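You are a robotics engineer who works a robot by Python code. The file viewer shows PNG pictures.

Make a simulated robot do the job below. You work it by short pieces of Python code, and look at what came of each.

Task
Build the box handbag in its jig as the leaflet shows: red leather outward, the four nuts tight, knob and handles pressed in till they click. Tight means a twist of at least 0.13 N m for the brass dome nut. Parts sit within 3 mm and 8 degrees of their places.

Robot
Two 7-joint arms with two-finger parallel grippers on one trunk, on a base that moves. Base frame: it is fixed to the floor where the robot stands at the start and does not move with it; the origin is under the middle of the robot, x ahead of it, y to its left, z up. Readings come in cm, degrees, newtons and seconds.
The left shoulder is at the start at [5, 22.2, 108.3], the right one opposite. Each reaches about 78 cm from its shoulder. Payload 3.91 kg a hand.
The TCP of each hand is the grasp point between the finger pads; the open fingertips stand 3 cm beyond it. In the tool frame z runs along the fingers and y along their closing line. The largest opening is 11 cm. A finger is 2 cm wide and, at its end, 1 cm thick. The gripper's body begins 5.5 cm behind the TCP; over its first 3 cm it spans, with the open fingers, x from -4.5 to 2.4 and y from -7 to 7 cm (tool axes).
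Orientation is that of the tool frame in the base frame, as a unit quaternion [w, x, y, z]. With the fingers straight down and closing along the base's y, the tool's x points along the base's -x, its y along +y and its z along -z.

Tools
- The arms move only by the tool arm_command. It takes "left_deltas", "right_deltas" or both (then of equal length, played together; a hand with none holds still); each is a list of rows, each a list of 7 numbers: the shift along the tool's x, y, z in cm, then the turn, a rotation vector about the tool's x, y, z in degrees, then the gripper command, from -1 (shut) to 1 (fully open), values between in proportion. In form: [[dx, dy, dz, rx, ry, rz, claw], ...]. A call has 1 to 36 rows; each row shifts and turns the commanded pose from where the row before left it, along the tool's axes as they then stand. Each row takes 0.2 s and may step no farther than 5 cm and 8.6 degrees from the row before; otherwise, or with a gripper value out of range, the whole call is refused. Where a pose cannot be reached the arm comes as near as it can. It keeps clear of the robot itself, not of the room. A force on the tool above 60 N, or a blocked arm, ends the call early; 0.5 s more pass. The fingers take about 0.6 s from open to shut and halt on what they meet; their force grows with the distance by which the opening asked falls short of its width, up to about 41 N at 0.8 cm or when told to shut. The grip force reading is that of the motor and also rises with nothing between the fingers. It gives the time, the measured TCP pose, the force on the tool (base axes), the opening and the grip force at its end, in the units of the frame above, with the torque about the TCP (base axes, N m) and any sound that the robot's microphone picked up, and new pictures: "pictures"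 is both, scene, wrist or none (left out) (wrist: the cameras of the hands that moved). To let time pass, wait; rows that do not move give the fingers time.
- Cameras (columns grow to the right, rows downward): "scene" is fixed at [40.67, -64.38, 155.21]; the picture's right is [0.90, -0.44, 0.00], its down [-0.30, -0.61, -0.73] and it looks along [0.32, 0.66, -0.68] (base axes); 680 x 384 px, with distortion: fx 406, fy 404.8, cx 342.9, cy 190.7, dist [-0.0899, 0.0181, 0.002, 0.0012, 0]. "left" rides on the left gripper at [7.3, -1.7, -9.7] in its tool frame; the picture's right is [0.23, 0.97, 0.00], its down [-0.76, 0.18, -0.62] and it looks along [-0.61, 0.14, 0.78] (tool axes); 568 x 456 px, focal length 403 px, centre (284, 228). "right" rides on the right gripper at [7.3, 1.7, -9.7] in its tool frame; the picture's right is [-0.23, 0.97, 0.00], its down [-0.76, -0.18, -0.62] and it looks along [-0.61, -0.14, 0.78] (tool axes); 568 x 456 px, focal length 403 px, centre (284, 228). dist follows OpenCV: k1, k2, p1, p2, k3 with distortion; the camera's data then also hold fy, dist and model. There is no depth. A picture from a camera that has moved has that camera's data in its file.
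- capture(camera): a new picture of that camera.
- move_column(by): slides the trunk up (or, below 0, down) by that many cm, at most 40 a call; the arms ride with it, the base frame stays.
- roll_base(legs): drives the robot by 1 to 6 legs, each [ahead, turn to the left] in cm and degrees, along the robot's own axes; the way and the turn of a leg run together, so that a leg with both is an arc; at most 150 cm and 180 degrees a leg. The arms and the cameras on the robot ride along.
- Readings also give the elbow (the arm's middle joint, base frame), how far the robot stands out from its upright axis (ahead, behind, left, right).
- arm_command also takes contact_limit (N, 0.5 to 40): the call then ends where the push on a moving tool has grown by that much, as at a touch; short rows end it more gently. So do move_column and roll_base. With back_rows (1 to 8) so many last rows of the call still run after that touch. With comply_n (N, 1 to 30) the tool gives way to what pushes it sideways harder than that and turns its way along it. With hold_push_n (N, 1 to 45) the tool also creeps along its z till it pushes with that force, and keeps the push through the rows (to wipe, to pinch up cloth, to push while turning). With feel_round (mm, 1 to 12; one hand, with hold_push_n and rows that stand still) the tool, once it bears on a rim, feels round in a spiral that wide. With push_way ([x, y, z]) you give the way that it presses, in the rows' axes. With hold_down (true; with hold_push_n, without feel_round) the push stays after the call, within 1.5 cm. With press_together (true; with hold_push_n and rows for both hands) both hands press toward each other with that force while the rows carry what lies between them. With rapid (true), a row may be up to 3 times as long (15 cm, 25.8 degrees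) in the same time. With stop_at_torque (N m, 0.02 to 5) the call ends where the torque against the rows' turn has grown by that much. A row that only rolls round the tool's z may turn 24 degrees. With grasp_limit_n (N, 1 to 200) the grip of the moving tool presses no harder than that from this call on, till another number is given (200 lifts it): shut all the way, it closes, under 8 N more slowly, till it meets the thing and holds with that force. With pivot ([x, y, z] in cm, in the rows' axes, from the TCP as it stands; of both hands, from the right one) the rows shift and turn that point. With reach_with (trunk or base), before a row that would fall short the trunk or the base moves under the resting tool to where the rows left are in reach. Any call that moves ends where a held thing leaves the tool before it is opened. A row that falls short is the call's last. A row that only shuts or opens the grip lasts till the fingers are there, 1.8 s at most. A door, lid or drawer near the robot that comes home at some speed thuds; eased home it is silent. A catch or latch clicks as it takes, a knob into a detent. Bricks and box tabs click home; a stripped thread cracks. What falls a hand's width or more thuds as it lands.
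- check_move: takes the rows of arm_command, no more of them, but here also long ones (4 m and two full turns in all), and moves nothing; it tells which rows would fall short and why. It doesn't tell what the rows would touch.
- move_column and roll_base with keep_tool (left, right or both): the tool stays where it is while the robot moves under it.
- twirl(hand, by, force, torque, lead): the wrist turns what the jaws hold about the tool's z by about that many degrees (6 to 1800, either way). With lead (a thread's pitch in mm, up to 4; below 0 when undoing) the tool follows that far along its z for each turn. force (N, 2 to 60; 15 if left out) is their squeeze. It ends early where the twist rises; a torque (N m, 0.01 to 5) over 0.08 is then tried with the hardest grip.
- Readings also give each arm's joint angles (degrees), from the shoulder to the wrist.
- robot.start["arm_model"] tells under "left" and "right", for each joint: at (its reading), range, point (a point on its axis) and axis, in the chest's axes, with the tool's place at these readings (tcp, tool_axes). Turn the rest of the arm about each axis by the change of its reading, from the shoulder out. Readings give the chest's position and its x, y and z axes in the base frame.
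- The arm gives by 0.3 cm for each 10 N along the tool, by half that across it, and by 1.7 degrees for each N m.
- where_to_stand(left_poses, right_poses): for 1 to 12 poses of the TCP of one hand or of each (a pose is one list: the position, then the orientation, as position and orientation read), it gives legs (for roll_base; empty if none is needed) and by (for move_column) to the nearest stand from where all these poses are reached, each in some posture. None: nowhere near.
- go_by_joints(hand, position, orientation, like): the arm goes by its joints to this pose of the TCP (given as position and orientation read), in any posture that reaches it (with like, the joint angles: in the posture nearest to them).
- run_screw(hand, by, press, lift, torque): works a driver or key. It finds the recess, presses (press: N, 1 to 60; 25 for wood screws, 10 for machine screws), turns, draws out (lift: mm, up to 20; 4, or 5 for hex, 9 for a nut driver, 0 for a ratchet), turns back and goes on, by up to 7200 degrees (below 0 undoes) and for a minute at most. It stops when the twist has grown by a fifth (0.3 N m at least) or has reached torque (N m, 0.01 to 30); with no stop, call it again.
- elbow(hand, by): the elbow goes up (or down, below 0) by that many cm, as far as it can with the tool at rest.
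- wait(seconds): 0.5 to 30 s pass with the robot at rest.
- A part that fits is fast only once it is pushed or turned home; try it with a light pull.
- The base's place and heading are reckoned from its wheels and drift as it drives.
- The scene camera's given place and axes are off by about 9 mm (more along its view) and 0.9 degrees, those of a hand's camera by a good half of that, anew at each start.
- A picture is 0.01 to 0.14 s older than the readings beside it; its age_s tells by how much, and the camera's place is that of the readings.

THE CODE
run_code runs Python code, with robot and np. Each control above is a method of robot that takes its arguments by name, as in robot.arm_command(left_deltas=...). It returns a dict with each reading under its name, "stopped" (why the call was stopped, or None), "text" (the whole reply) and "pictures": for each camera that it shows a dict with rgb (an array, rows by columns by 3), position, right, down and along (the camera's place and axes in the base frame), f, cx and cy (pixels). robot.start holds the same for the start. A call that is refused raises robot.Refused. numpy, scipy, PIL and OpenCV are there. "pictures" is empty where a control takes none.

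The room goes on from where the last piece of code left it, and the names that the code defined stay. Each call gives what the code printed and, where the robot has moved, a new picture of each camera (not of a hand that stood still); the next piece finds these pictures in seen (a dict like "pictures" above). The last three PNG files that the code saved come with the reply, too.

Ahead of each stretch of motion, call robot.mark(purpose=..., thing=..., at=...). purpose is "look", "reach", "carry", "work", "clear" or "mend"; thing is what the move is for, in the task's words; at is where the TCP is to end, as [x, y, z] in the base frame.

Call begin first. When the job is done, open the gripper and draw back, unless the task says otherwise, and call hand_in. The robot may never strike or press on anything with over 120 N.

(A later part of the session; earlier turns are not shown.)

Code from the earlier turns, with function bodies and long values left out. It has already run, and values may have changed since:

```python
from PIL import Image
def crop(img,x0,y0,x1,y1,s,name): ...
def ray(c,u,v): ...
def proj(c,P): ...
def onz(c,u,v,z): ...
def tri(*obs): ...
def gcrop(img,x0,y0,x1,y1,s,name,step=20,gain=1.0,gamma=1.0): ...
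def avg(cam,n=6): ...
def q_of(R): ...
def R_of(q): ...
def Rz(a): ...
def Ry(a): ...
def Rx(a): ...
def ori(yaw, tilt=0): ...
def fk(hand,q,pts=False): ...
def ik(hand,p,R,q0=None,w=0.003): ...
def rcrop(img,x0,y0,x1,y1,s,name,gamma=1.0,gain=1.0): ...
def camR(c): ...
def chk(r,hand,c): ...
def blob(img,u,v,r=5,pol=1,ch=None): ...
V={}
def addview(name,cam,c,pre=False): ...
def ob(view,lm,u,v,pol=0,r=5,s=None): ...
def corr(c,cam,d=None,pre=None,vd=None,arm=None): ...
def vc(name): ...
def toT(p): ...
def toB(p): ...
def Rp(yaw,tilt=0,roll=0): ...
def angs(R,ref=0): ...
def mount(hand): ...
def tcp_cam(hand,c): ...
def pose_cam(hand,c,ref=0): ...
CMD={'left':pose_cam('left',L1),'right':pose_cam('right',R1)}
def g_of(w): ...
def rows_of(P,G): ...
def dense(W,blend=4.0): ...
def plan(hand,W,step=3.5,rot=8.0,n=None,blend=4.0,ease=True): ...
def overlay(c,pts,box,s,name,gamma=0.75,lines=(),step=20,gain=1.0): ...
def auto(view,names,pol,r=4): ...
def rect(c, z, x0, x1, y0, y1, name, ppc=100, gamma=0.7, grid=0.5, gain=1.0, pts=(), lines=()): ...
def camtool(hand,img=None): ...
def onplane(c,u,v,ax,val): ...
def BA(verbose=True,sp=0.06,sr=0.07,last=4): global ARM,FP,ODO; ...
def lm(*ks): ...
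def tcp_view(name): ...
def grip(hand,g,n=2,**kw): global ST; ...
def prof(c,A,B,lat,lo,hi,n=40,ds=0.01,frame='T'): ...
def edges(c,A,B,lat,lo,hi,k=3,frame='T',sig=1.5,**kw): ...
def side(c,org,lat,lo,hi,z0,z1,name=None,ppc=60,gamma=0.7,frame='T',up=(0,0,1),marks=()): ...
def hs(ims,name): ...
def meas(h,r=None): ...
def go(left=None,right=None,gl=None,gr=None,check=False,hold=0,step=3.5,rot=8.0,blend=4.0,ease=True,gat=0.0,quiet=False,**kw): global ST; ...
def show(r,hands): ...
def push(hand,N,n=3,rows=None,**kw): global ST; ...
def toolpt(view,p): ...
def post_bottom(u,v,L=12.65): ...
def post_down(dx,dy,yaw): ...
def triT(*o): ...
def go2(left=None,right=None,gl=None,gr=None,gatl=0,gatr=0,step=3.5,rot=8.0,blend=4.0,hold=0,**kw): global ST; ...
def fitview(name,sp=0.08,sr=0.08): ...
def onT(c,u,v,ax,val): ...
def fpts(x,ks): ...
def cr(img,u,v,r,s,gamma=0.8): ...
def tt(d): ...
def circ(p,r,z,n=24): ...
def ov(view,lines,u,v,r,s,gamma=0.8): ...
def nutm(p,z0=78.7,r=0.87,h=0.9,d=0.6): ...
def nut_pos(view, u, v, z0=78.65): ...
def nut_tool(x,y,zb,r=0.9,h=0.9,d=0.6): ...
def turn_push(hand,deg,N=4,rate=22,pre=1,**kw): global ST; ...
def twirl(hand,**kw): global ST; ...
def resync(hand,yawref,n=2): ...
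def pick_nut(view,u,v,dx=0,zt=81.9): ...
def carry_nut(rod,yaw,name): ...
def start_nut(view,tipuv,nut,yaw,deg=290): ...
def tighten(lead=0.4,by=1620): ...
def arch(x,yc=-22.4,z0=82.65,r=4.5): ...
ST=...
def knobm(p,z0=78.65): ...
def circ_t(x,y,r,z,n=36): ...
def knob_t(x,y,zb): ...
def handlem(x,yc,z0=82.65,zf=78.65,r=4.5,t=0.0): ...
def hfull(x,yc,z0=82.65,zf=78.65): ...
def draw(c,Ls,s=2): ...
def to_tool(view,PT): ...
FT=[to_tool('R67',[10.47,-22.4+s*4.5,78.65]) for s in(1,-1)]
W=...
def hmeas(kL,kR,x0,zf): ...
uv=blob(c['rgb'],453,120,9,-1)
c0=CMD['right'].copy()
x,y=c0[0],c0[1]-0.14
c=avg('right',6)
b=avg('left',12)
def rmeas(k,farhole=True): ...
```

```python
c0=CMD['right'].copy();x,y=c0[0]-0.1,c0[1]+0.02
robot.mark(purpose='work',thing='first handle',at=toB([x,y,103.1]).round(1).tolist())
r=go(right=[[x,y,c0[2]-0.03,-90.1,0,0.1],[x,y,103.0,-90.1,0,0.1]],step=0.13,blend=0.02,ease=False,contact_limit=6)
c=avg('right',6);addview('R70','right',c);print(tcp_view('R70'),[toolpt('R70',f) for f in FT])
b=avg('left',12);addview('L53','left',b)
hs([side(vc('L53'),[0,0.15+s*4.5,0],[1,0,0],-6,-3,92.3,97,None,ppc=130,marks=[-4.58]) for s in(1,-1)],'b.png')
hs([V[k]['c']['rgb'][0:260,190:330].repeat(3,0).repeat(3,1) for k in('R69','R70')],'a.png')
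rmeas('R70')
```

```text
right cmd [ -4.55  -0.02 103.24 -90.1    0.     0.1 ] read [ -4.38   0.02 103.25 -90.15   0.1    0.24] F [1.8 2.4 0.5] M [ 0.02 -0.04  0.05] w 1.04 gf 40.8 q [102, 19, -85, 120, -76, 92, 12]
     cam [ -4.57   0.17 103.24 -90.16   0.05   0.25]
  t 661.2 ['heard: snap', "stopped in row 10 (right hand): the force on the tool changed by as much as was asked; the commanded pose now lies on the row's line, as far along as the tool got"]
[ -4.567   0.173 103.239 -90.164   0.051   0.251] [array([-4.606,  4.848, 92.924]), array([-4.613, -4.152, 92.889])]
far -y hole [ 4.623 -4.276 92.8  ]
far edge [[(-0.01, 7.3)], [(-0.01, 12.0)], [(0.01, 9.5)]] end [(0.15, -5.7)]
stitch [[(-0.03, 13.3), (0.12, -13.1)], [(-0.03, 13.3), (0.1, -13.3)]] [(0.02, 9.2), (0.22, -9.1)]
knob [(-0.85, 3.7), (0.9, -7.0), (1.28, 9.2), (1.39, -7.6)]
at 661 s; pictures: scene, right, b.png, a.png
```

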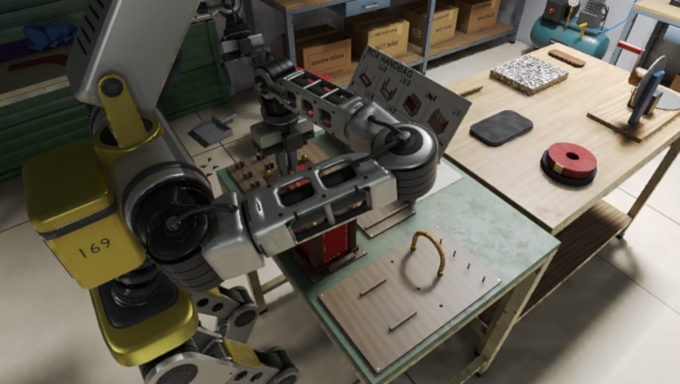

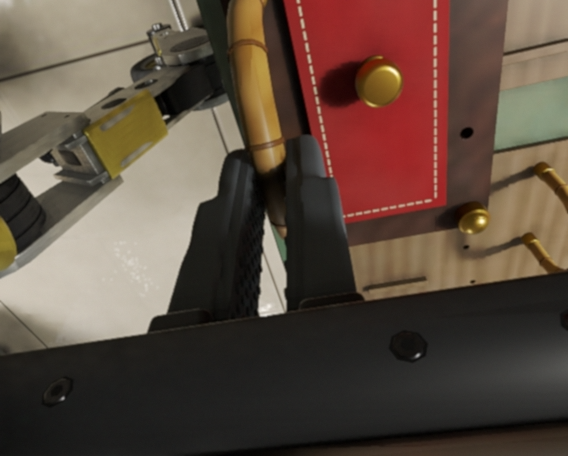

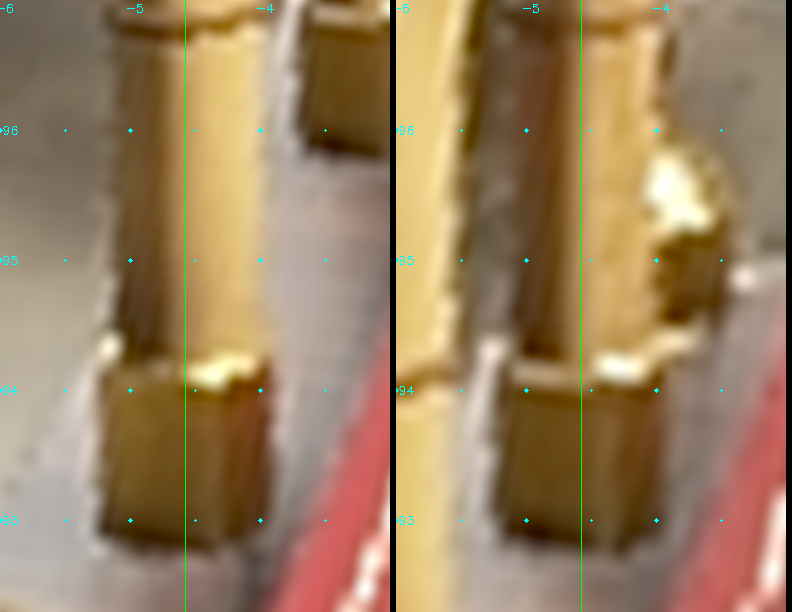

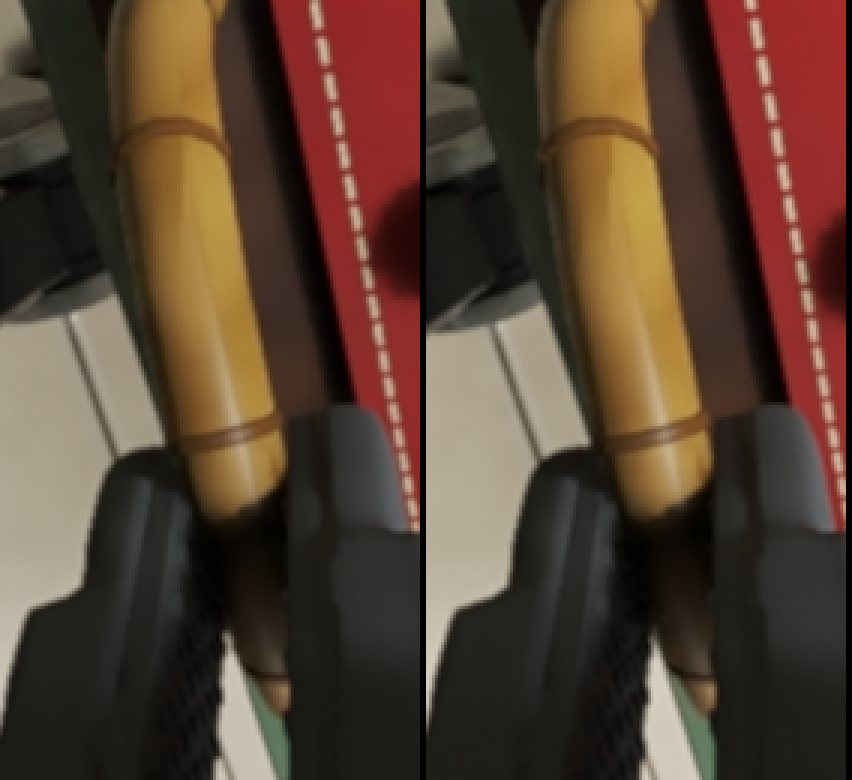

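```python
r=push('right',14,6)
print([l for l in r['text'].split('\n') if not l.startswith(('left','right_pos','right_ori','right_el','trunk','robot x','stands','chest'))])
z0=meas('right')[2]
r=robot.wait(seconds=0.5);print(r['right_mean force'],toT(r['right_position']))
```

```text
right cmd [ -4.51   0.09 103.36 -90.17   0.02   0.32] read [ -4.38   0.02 103.25 -90.07   0.02   0.32] F [-1.3  2.2 11. ] M [-0.01 -0.02  0.01] w 1.04 gf 41.1 q [101, 19, -85, 120, -77, 92, 12]
     cam [ -4.58   0.12 103.41 -90.22   0.02   0.31]
  t 662.5 []
  moved [-0.01 -0.03  0.11 -0.01 -0.05  0.07]
['time: 662.5', 'right_ft_force: [-1.6, 2.0, 11.0]', 'right_mean force: [-0.28, 2.28, 12.7]', 'right_moment: [-0.01, -0.02, 0.01]', 'right_grip_width: 1.04', 'right_grip_force: 41.1', 'right_joint angles: [101.4, 19.0, -85.0, 119.7, -76.6, 92.2, 12.1]', "right joints allow a turn about the tool's z of: [220.0, -180.0]"]
[-0.92, 2.63, 11.99] [ -4.383   0.008 103.25 ]
at 663 s; pictures: scene
```

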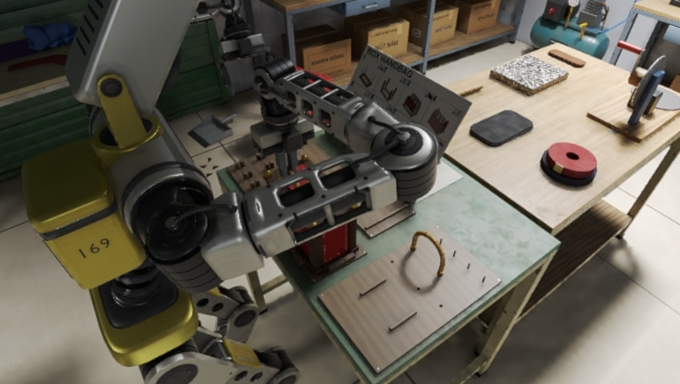

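```python
def tug(dz,n=3):
    global ST
    rows=[[0,0,-dz/n,0,0,0,-1]]*n+[[0,0,0,0,0,0,-1]]*3
    r=robot.arm_command(right_deltas=rows,pictures='wrist');ST=r;CMD['right']=meas('right',r);show(r,['right']);print('mean',r['right_mean force']);return r
r=tug(0.45)
b=avg('left',12);addview('L54','left',b)
hs([cr(V[k]['c']['rgb'],195,225,40,7) for k in('L53','L54')],'a.png')
```

```text
right cmd [ -4.51   0.09 103.36 -90.16   0.03   0.27] read [ -4.37   0.01 103.25 -90.07   0.02   0.32] F [-0.3  3.9  2.3] M [ 0.09 -0.03 -0.04] w 1.04 gf 41.2 q [101, 19, -85, 120, -76, 92, 12]
     cam [ -4.58   0.13 103.42 -90.21   0.03   0.24]
  t 664.3 []
mean [-0.72, 3.08, 1.85]
at 664 s; pictures: scene, a.png
```

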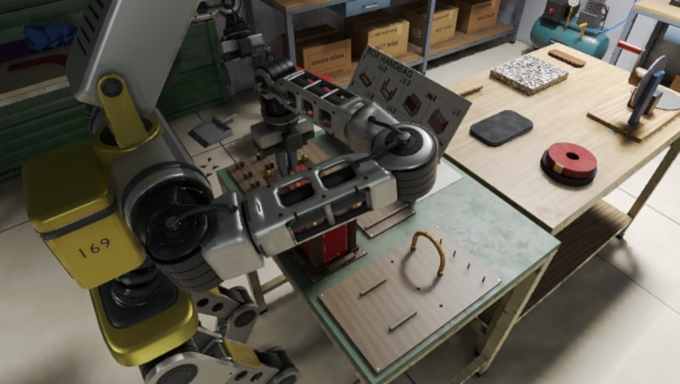

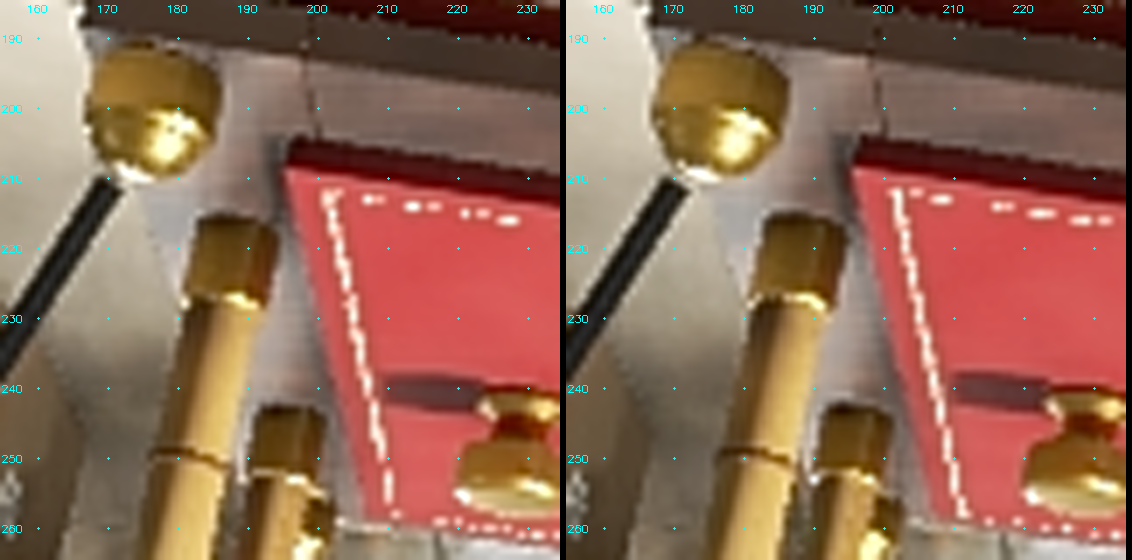

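```python
r=tug(0.2,2)
b=avg('left',12);addview('L55','left',b)
hs([cr(V[k]['c']['rgb'],195,225,40,7) for k in('L54','L55')],'a.png')
```

```text
right cmd [ -4.51   0.08 103.36 -90.16  -0.01   0.22] read [ -4.37   0.01 103.25 -90.07  -0.06   0.25] F [-0.4  4.4 -3.2] M [ 0.08 -0.07  0.03] w 1.04 gf 41.0 q [101, 19, -85, 120, -76, 92, 12]
     cam [ -4.58   0.12 103.42 -90.2    0.02   0.2 ]
  t 665.4 []
mean [-0.46, 3.86, -2.59]
at 665 s; pictures: scene, a.png
```

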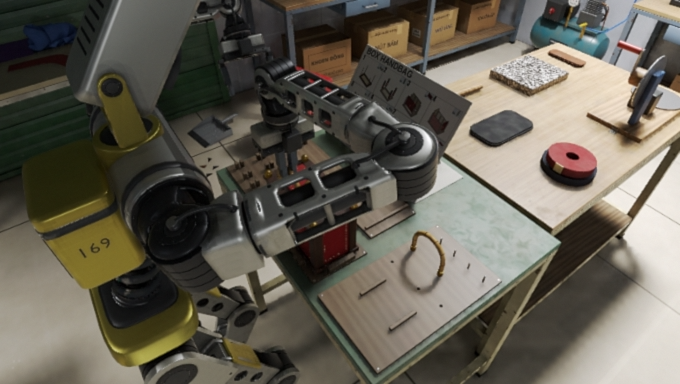

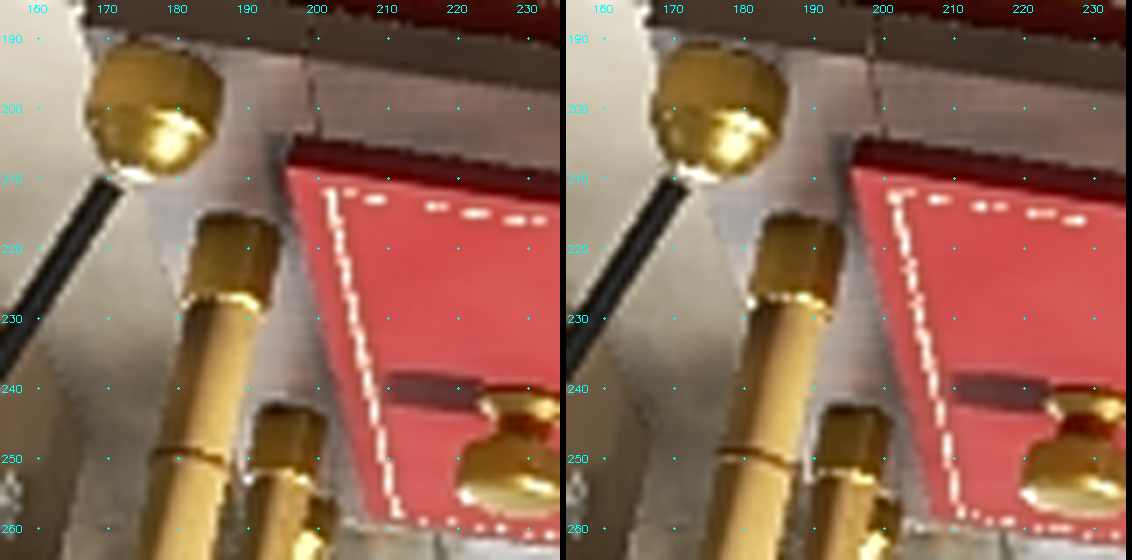

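```python
c0=CMD['right'].copy();hx,hy=16.92,-22.4
robot.mark(purpose='clear',thing='first handle',at=toB([c0[0],c0[1],107]).round(1).tolist())
r=grip('right',g_of(3.6),2);CMD['right']=meas('right');c0=CMD['right'].copy()
W=[[c0[0],c0[1],107.5,-90.1,0,0.1],[9,-14.5,105,-90.1,0,0.1],[hx,hy,99,-90.1,0,0.1],[hx,hy,92.3,-90.1,0,0.1]]
P=go(right=W,check=True,blend=[2,4,3]);print(P['right'][:,:3].round(1).tolist())
robot.mark(purpose='reach',thing='second handle',at=toB([hx,hy,88.95]).round(1).tolist())
r=go(right=W,blend=[2,4,3])
c=avg('right');addview('R71','right',c);print(tcp_view('R71'))
Image.fromarray(draw(vc('R71'),hfull(16.92,-22.4)+[circ([10.45,-26.9],0.35,78.65)],3)[:800,100:1400]).save('a.png')
b=avg('left',8);addview('L56','left',b);gcrop(b['rgb'],150,170,310,310,7,'b.png',step=10,gamma=0.8)
```

```text
right cmd [ -4.51   0.08 103.36 -90.16  -0.01   0.22] read [ -4.38   0.02 103.25 -89.99  -0.06   0.25] F [ 0.4 -0.2 -0.4] M [-0.01  0.01  0.04] w 3.64 gf 0.0 q [101, 19, -85, 120, -76, 92, 12]
     cam [ -4.59   0.14 103.42 -90.19   0.07   0.21]
  t 666.6 []
rows 14 every row is in reach
[[-4.5, 0.1, 103.4], [-4.5, 0.1, 104.7], [-4.0, -0.5, 107.1], [-1.7, -3.0, 107.0], [0.6, -5.4, 106.6], [2.9, -7.9, 106.1], [5.2, -10.4, 105.7], [7.5, -12.8, 105.2], [9.7, -15.2, 104.3], [11.9, -17.4, 102.8], [14.0, -19.5, 101.2], [16.0, -21.5, 99.4], [16.9, -22.4, 96.4], [16.9, -22.4, 93.7], [16.9, -22.4, 92.3]]
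right cmd [ 16.92 -22.4   92.3  -90.1    0.     0.1 ] read [ 17.03 -22.67  92.24 -89.99  -0.06   0.25] F [ 0.4  0.6 -0.5] M [ 0.01 -0.    0.  ] w 3.64 gf 0.0 q [85, 44, -90, 85, -93, 86, -49]
     cam [ 16.77 -22.6   92.28 -90.12  -0.01   0.3 ]
  t 669.8 []
[ 16.77  -22.601  92.28  -90.117  -0.006   0.301]
at 670 s; pictures: scene, right, a.png, b.png
```

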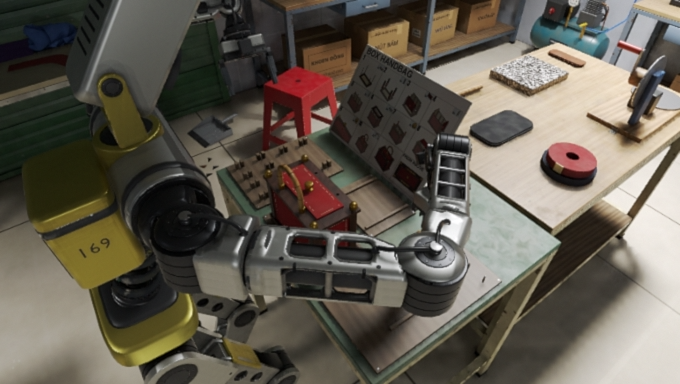

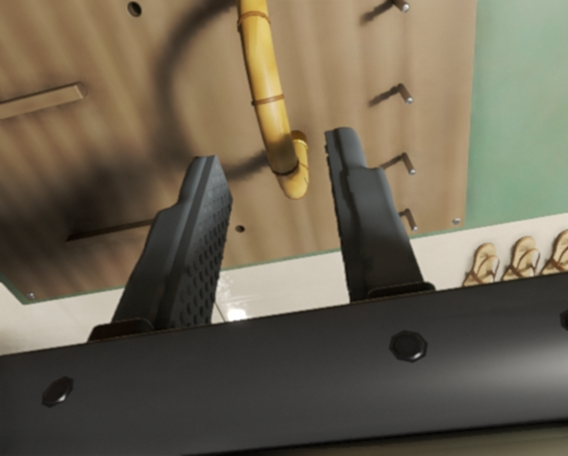

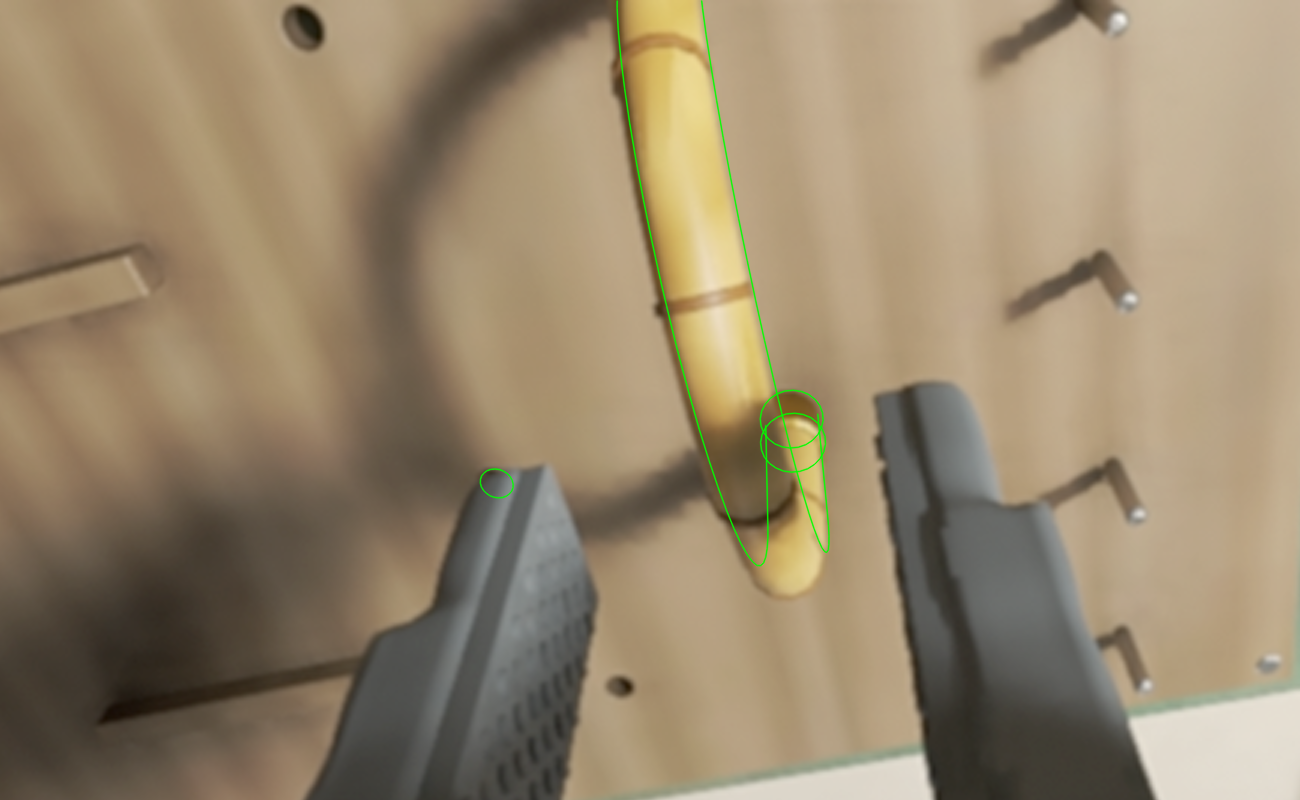

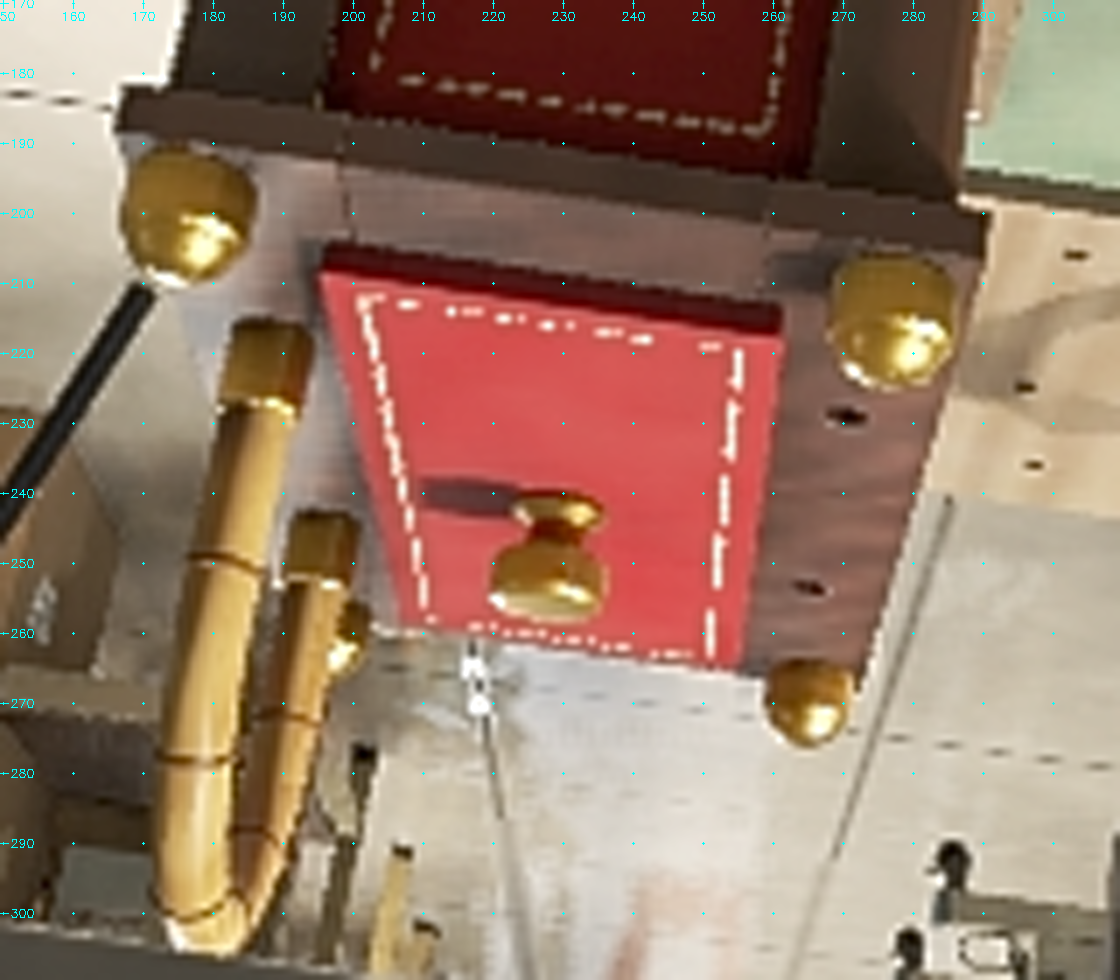

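```python
c0=CMD['right'].copy();x,y=c0[0]+0.04,c0[1]+0.14
r=go(right=[[x,y,90.6,-90.05,0,-0.05],[x,y,89.05,-90.05,0,-0.05]],step=1.2,blend=0.5,contact_limit=4)
c=avg('right',5);addview('R72','right',c);print(tcp_view('R72'))
Image.fromarray(draw(vc('R72'),hfull(16.88,-22.4),5)[:1300,900:1900]).save('a.png')
```

```text
right cmd [ 16.96 -22.26  89.05 -90.05   0.    -0.05] read [ 17.1  -22.43  88.99 -89.99  -0.06   0.25] F [ 0.3 -0.7 -0.3] M [-0.01  0.01  0.  ] w 3.64 gf 0.0 q [82, 44, -91, 84, -95, 83, -48]
     cam [ 16.93 -22.38  89.   -90.17   0.05   0.18]
  t 671.5 []
[ 16.926 -22.383  89.002 -90.172   0.054   0.18 ]
at 671 s; pictures: scene, right, a.png
```

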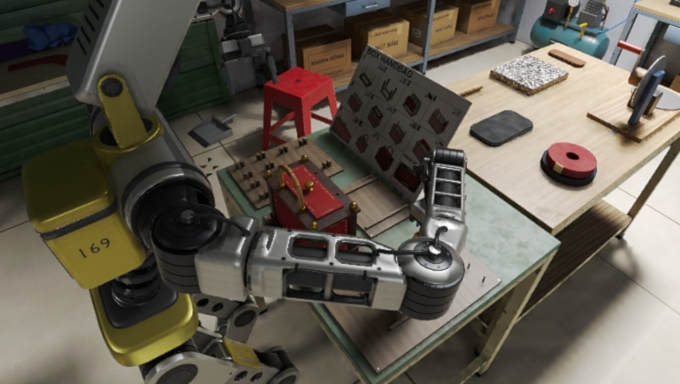

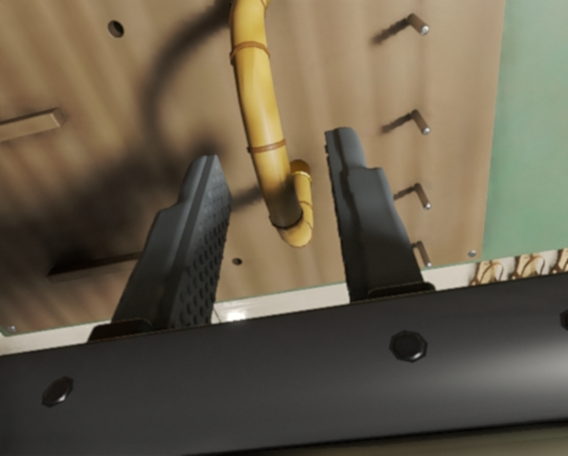

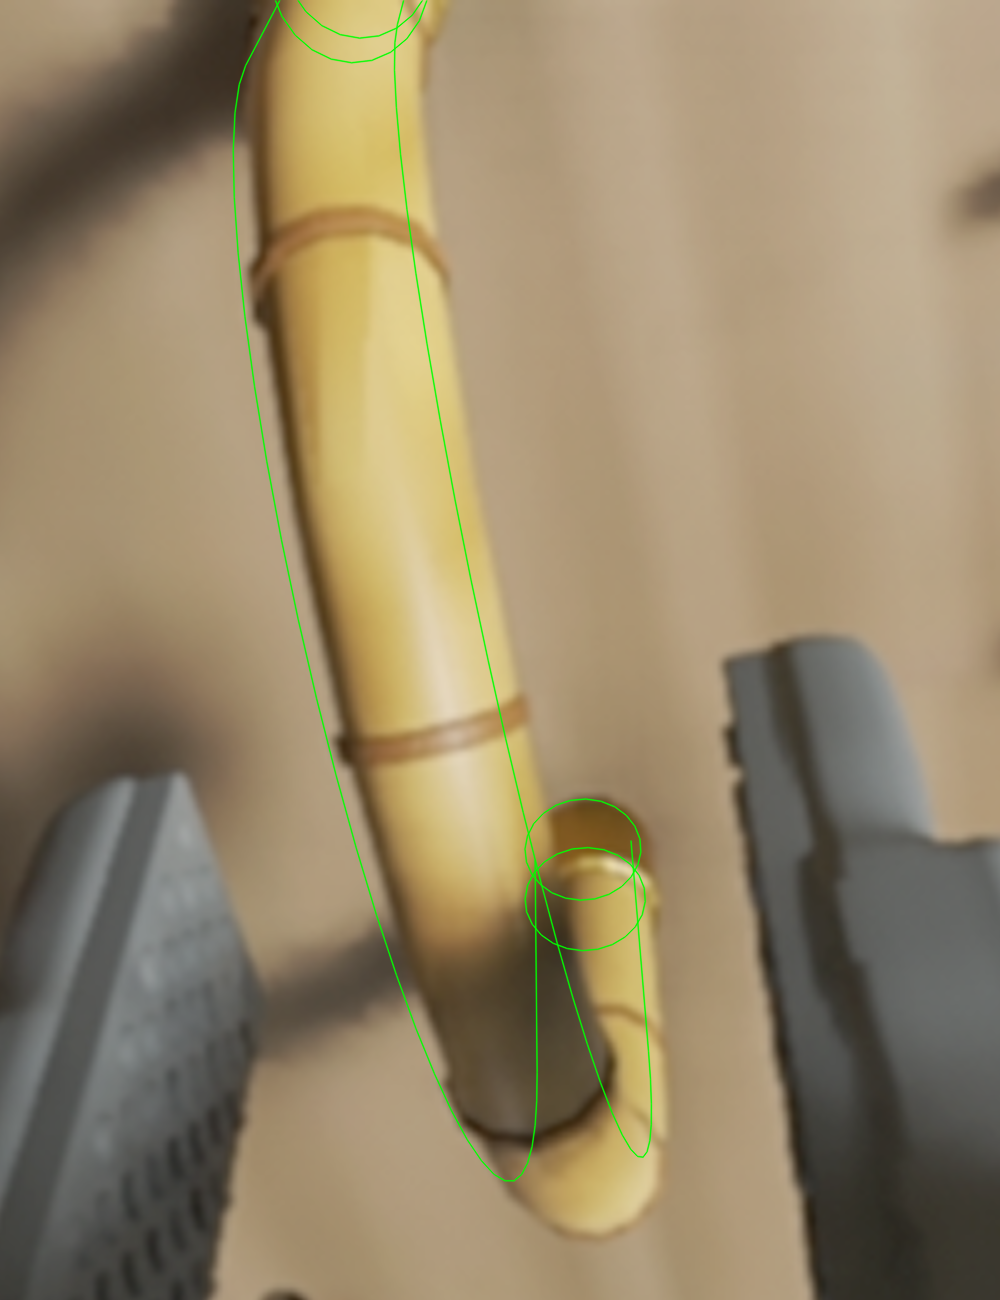

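```python
r=grip('right',-1,3)
c=avg('right',5);addview('R73','right',c);print(tcp_view('R73'))
FT=[to_tool('R73',[16.99,-22.385+s*4.5,78.65]) for s in(1,-1)];print(FT)
assert 0.9<r['right_grip_width']<1.2
c0=CMD['right'].copy()
W=[[c0[0],c0[1],92,-90.05,0,-0.05],[c0[0],c0[1],107.5,-90.05,0,0],[4.62,0.15,107.5,-90.05,0,0],[4.62,0.15,105.2,-90.05,0,0]]
P=go(right=W,check=True,blend=[0.5,3.5,1.2],step=3.0)
robot.mark(purpose='carry',thing='second handle',at=toB([4.62,0.15,103.2]).round(1).tolist())
r=go(right=W,blend=[0.5,3.5,1.2],step=3.0)
c=avg('right',6);addview('R74','right',c);print(tcp_view('R74'),[toolpt('R74',f) for f in FT])
hs([V[k]['c']['rgb'][0:260,190:330].repeat(3,0).repeat(3,1) for k in('R72','R73','R74')],'a.png')
b=avg('left',12);addview('L57','left',b)
H=hmeas('L57','R74',4.6,94.85)
rmeas('R74',False)
rect(vc('R74'),92.8,-7,7,-12,6,'c.png',ppc=55,grid=1)
```

```text
right cmd [ 16.96 -22.26  89.05 -90.05   0.    -0.05] read [ 17.12 -22.45  88.98 -89.99  -0.25  -0.06] F [0.1 0.1 0.6] M [-0.05  0.03 -0.01] w 1.03 gf 40.8 q [82, 43, -91, 84, -95, 83, -49]
     cam [ 16.88 -22.51  88.99 -90.06  -0.17  -0.22]
  t 672.4 []
[ 16.88  -22.511  88.985 -90.06   -0.169  -0.219]
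[array([ 4.596,  0.144, 10.348]), array([-4.404,  0.154, 10.322])]
rows 17 every row is in reach
right cmd [  4.62   0.15 105.2  -90.05   0.     0.  ] read [  4.5    0.06 105.07 -90.07  -0.17  -0.15] F [-0.3 -0.3  0.2] M [-0.02  0.01  0.02] w 1.03 gf 41.0 q [100, 18, -84, 101, -78, 97, -6]
     cam [  4.35  -0.13 105.16 -90.18  -0.2   -0.09]
  t 676.2 []
[  4.354  -0.133 105.158 -90.183  -0.197  -0.089] [array([ 4.497,  4.497, 94.825]), array([ 4.477, -4.503, 94.821])]
holes [[4.6, 4.65, 92.86], [4.32, -4.35, 93.58]]
 ferrule [(0.45, 5.8), (0.6, -5.4), (0.97, 4.7)]  peg [(-0.49, 9.6), (-0.36, -12.8)]
 ferrule [(-0.75, 4.9), (-0.57, -17.7), (0.33, 6.7)]  peg [(-0.3, -6.7), (0.35, 7.8)]
stitch [[(-0.14, 11.1), (0.04, -10.8)], [(-0.02, 2.4), (0.27, -2.3)]] [(-0.21, 0.3), (0.01, -0.3)]
knob [(-1.01, 11.4), (-0.86, -13.7), (0.76, -2.9), (1.18, 2.1)]
at 676 s; pictures: scene, right, a.png, b.png, c.png
```

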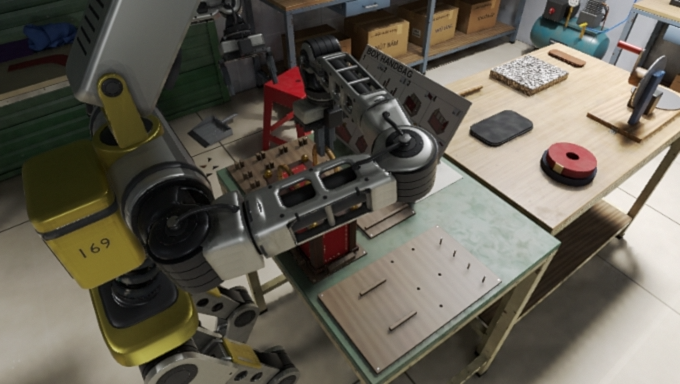

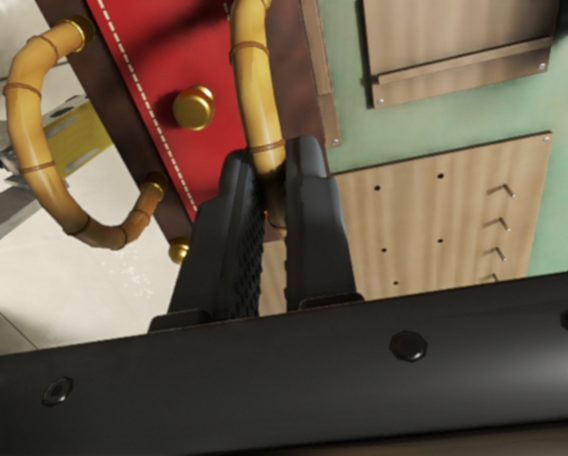

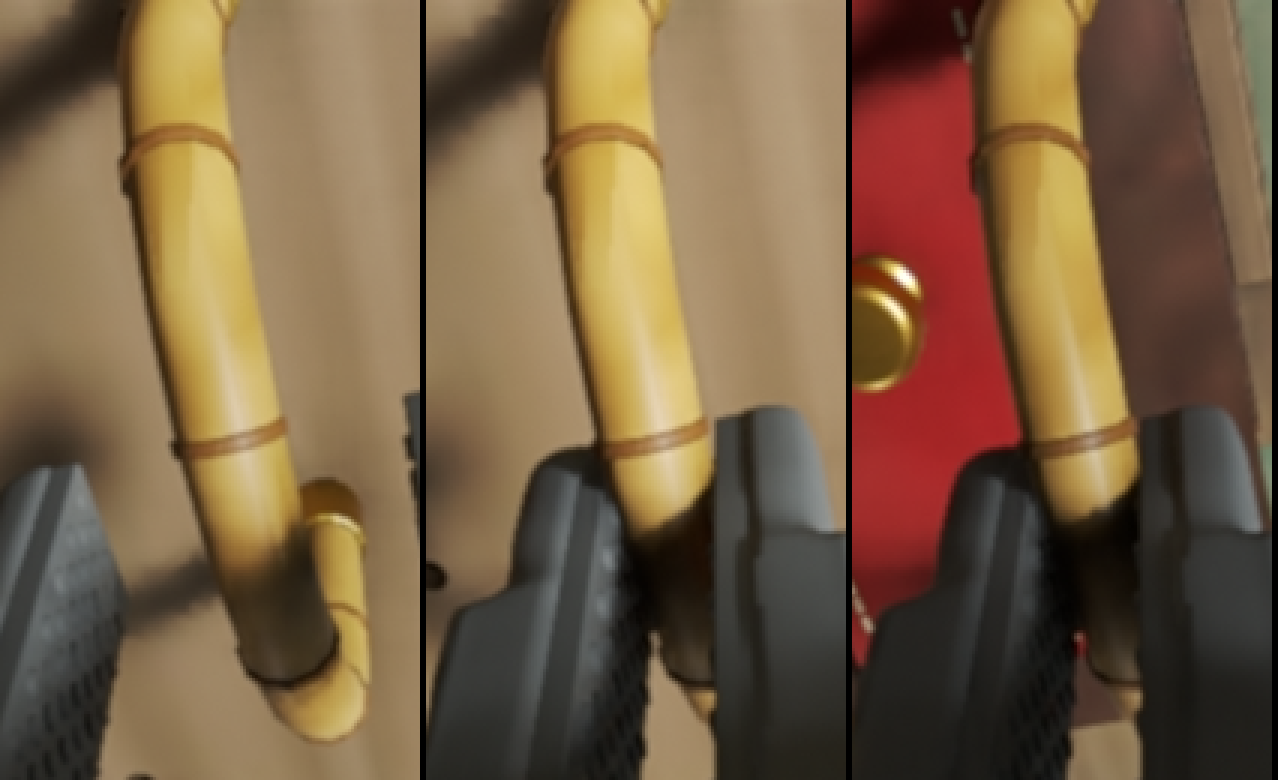

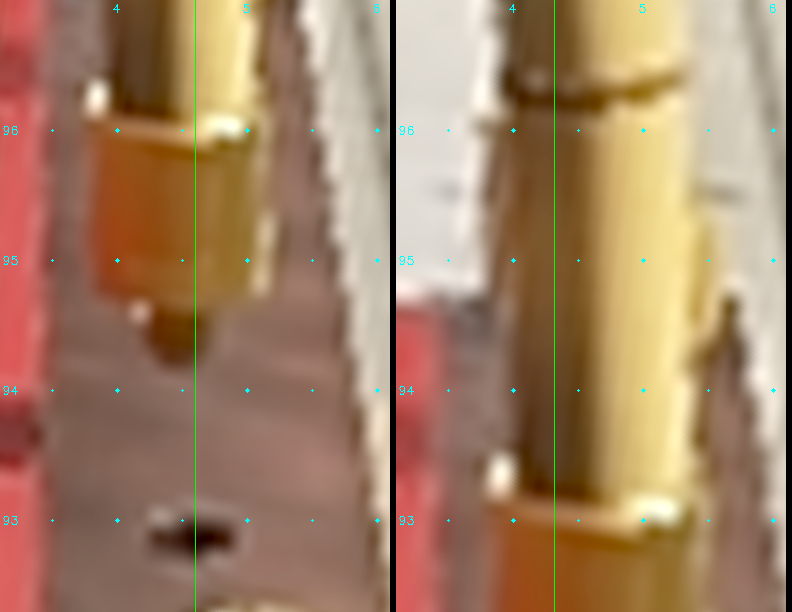

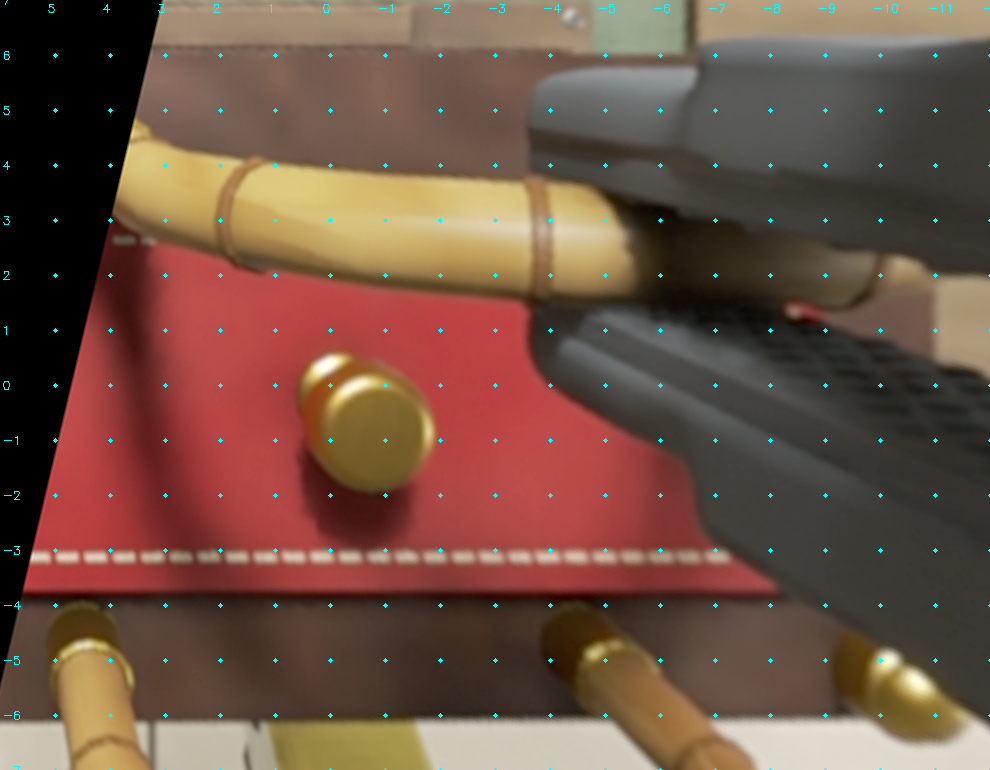

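```python
FT=[f-[0.105,0,0] for f in FT]
c0=CMD['right'].copy();x,y=c0[0]+0.1,c0[1]+0.1
r=go(right=[[x,y,104.6,-90.0,0,0],[x,y,104.05,-90.0,0,0]],step=0.5,blend=0.2,contact_limit=3)
c=avg('right',6);addview('R75','right',c);print(tcp_view('R75'),[toolpt('R75',f) for f in FT])
b=avg('left',12);addview('L58','left',b)
hs([side(vc(k),[0,4.65,0],[1,0,0],3,6,92.3,97,None,ppc=130,marks=[4.57]) for k in('L57','L58')],'b.png')
c=vc('R75')
print('near',[edges(c,[-6.1,y,92.8],[-6.1,y+1.2,92.8],[1,0,0],-0.3,0.3,k=1) for y in(2,-3.5,-8.8)],'far',[edges(c,[6.1,y,92.8],[6.1,y+1.2,92.8],[1,0,0],-0.25,0.25,k=1) for y in(1,-3)],'end',edges(c,[0.8,-10.95,92.8],[1.6,-10.95,92.8],[0,1,0],-0.4,0.4,k=1))
hs([rect(c,92.8,-6,-3.5,yy-1.3,yy+1.3,None,ppc=150,grid=0.25,gamma=0.45,lines=[[[-4.62+0.66*np.cos(a),yy+0.66*np.sin(a)] for a in np.linspace(0,6.3,30)]]) for yy in(4.6,-4.4)]+[rect(c,93.42,-1.25,1.25,-1.2,1.4,None,ppc=150,grid=0.25,gamma=0.6,lines=[[[0.0+0.8*np.cos(a),0.1+0.8*np.sin(a)] for a in np.linspace(0,6.3,30)]])],'a.png')
```

```text
right cmd [  4.72   0.25 104.05 -90.     0.     0.  ] read [  4.66   0.1  104.13 -90.07  -0.25  -0.06] F [-0.4  0.6 -0.5] M [-0.02 -0.01  0.03] w 1.03 gf 41.2 q [99, 18, -85, 101, -80, 96, -6]
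     cam [  4.55  -0.03 104.13 -90.15  -0.08  -0.11]
  t 677.3 []
[  4.554  -0.031 104.133 -90.149  -0.079  -0.11 ] [array([ 4.69 ,  4.473, 93.791]), array([ 4.676, -4.527, 93.805])]
near [[(0.05, -15.7)], [(0.08, -16.9)], [(0.08, -15.7)]] far [[(0.22, 6.1)], [(0.17, 4.8)]] end [(-0.09, -5.5)]
at 677 s; pictures: scene, right, b.png, a.png
```

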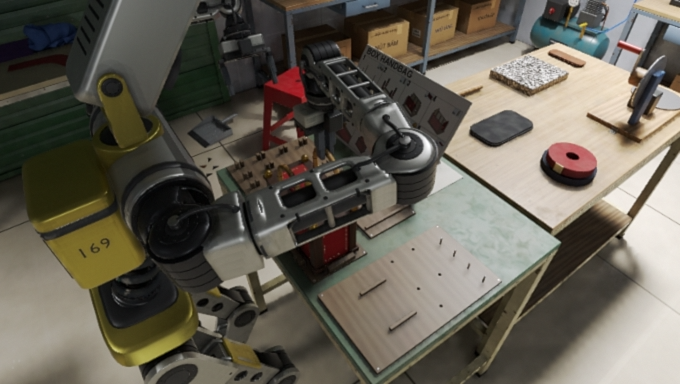

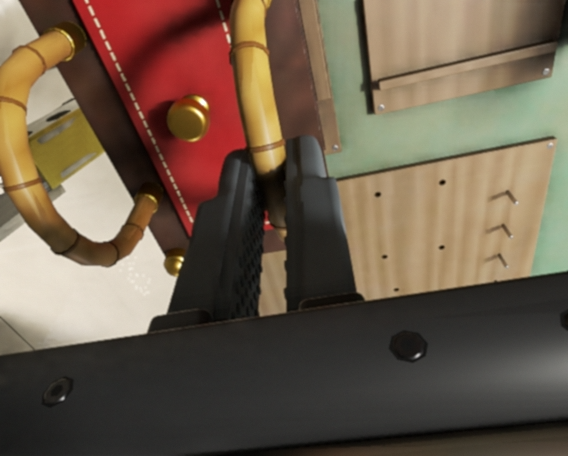

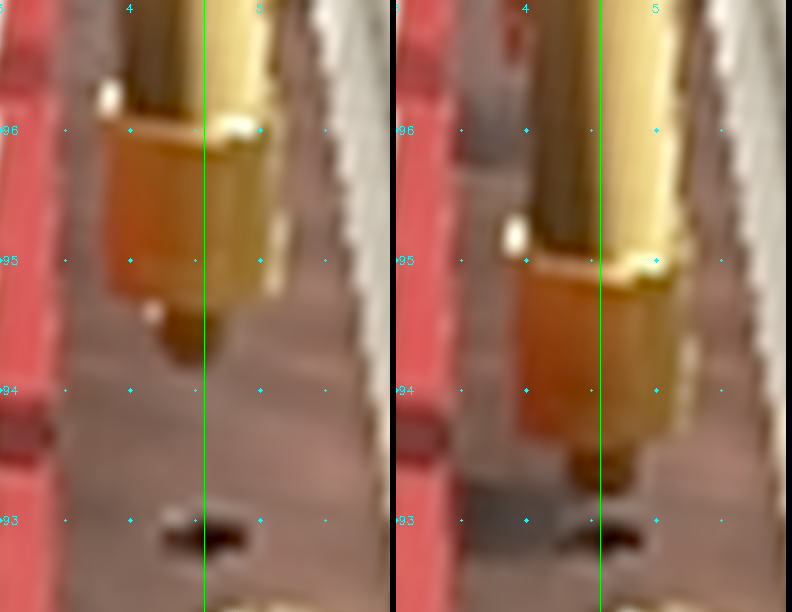

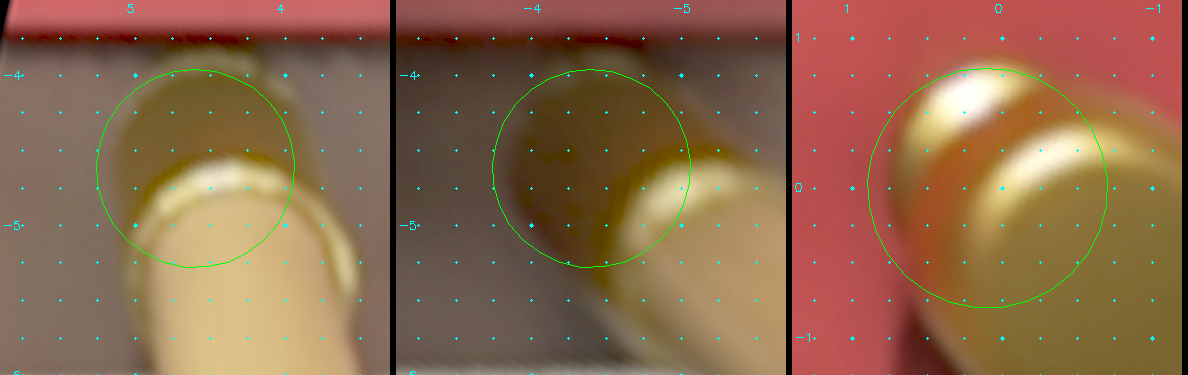

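```python
c0=CMD['right'].copy();x,y=c0[0],c0[1]
robot.mark(purpose='work',thing='second handle',at=toB([x,y,103.2]).round(1).tolist())
r=go(right=[[x,y,102.85,-90.0,0,0]],step=0.15,ease=False,contact_limit=6)
c=avg('right',6);addview('R76','right',c);print(tcp_view('R76'),[toolpt('R76',f) for f in FT])
b=avg('left',12);addview('L59','left',b)
hs([side(vc(k),[0,4.65,0],[1,0,0],3,6,92.3,97,None,ppc=130,marks=[4.57]) for k in('L58','L59')],'b.png')
hs([V[k]['c']['rgb'][0:260,190:330].repeat(3,0).repeat(3,1) for k in('R75','R76')],'a.png')
```

```text
right cmd [  4.72   0.25 103.27 -90.     0.     0.  ] read [  4.82   0.13 103.28 -90.07  -0.33  -0.14] F [-1.9  0.5 -2.5] M [ 0.05 -0.01  0.01] w 1.03 gf 40.5 q [98, 18, -86, 101, -81, 95, -6]
     cam [  4.57   0.17 103.26 -90.16  -0.19  -0.11]
  t 679.5 ['heard: snap', "stopped in row 8 (right hand): the force on the tool changed by as much as was asked; the commanded pose now lies on the row's line, as far along as the tool got"]
[  4.568   0.168 103.259 -90.161  -0.192  -0.108] [array([ 4.706,  4.693, 92.925]), array([ 4.69 , -4.307, 92.922])]
at 680 s; pictures: scene, right, b.png, a.png
```

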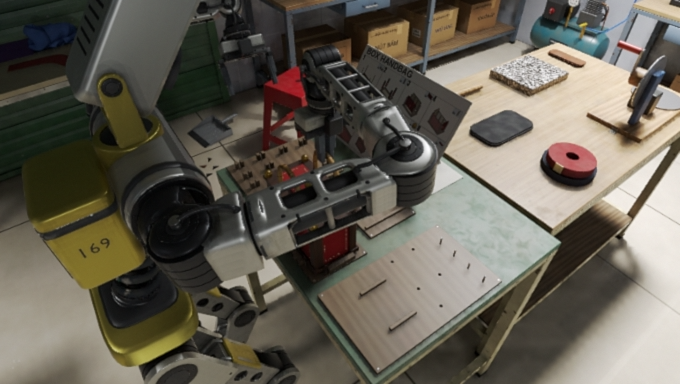

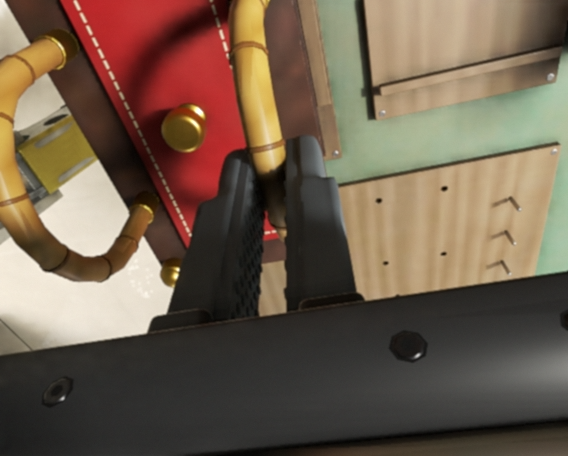

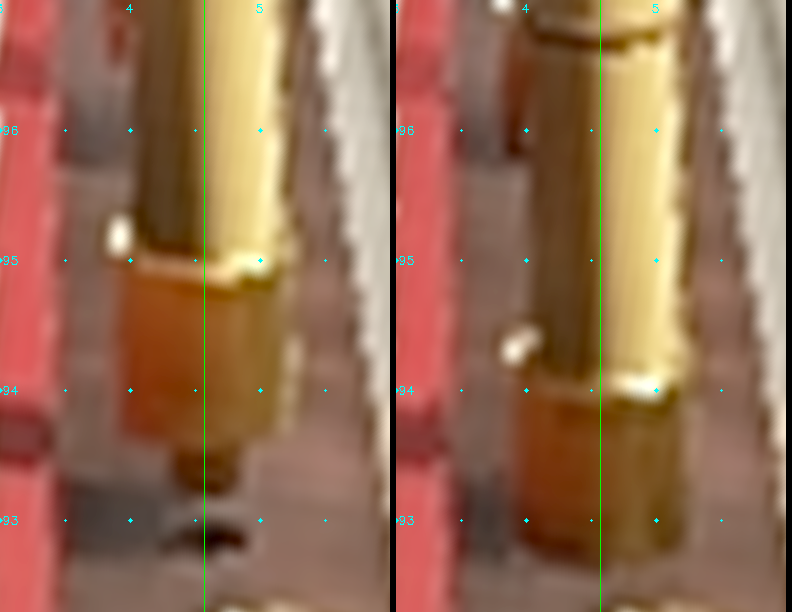

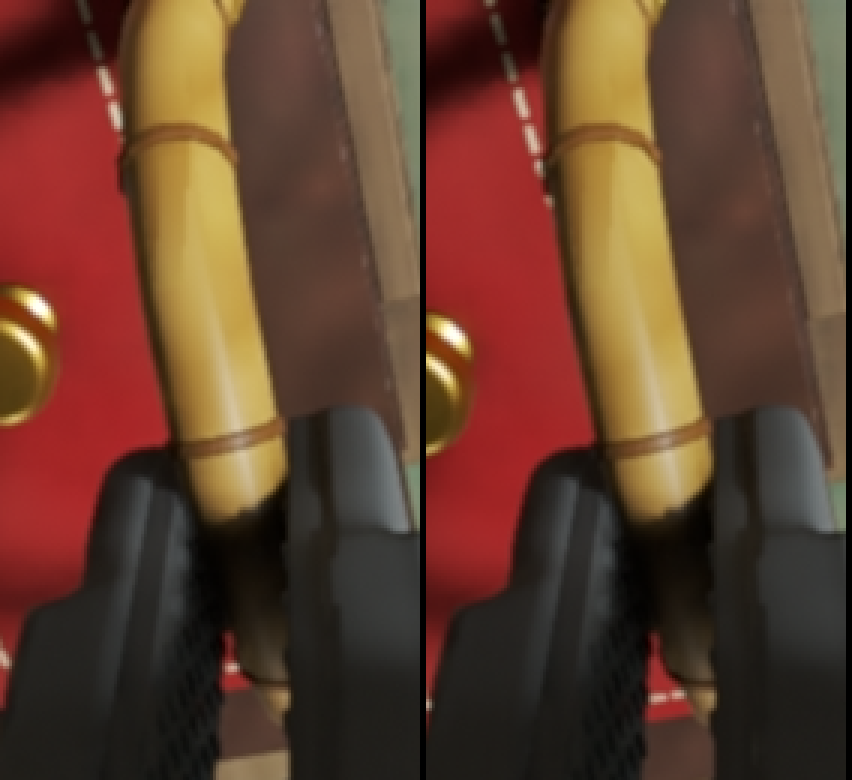

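```python
r=push('right',14,6);F=r['right_ft_force'][2];print(r['right_mean force'],r['right_ft_force'])
F=0.5*(F+r['right_mean force'][2])
r=tug((F+2.8)/22.5,4)
b=avg('left',12);addview('L60','left',b)
hs([cr(V[k]['c']['rgb'],265,230,40,7) for k in('L59','L60')],'a.png')
```

```text
right cmd [  4.69   0.18 103.33 -90.13  -0.36   0.33] read [  4.82   0.12 103.27 -90.07  -0.39   0.27] F [-1.1  1.4 12. ] M [ 0.02  0.02 -0.01] w 1.03 gf 41.1 q [98, 19, -85, 102, -81, 95, -6]
     cam [  4.63   0.21 103.37 -90.16  -0.34   0.36]
  t 681.0 []
  moved [ 0.04  0.02  0.07 -0.   -0.12  0.45]
[-1.31, 1.75, 12.74] [-1.3, 1.2, 12.0]
right cmd [  4.75   0.17 103.19 -90.1   -0.34   0.1 ] read [  4.81   0.11 103.27 -90.07  -0.24   0.1 ] F [-0.8  3.8 -0.7] M [ 0.06 -0.1  -0.01] w 1.03 gf 40.6 q [98, 19, -85, 102, -81, 95, -6]
     cam [  4.72   0.2  103.15 -90.12  -0.39   0.1 ]
  t 682.5 []
mean [-1.62, 3.15, -1.01]
at 683 s; pictures: scene, a.png
```

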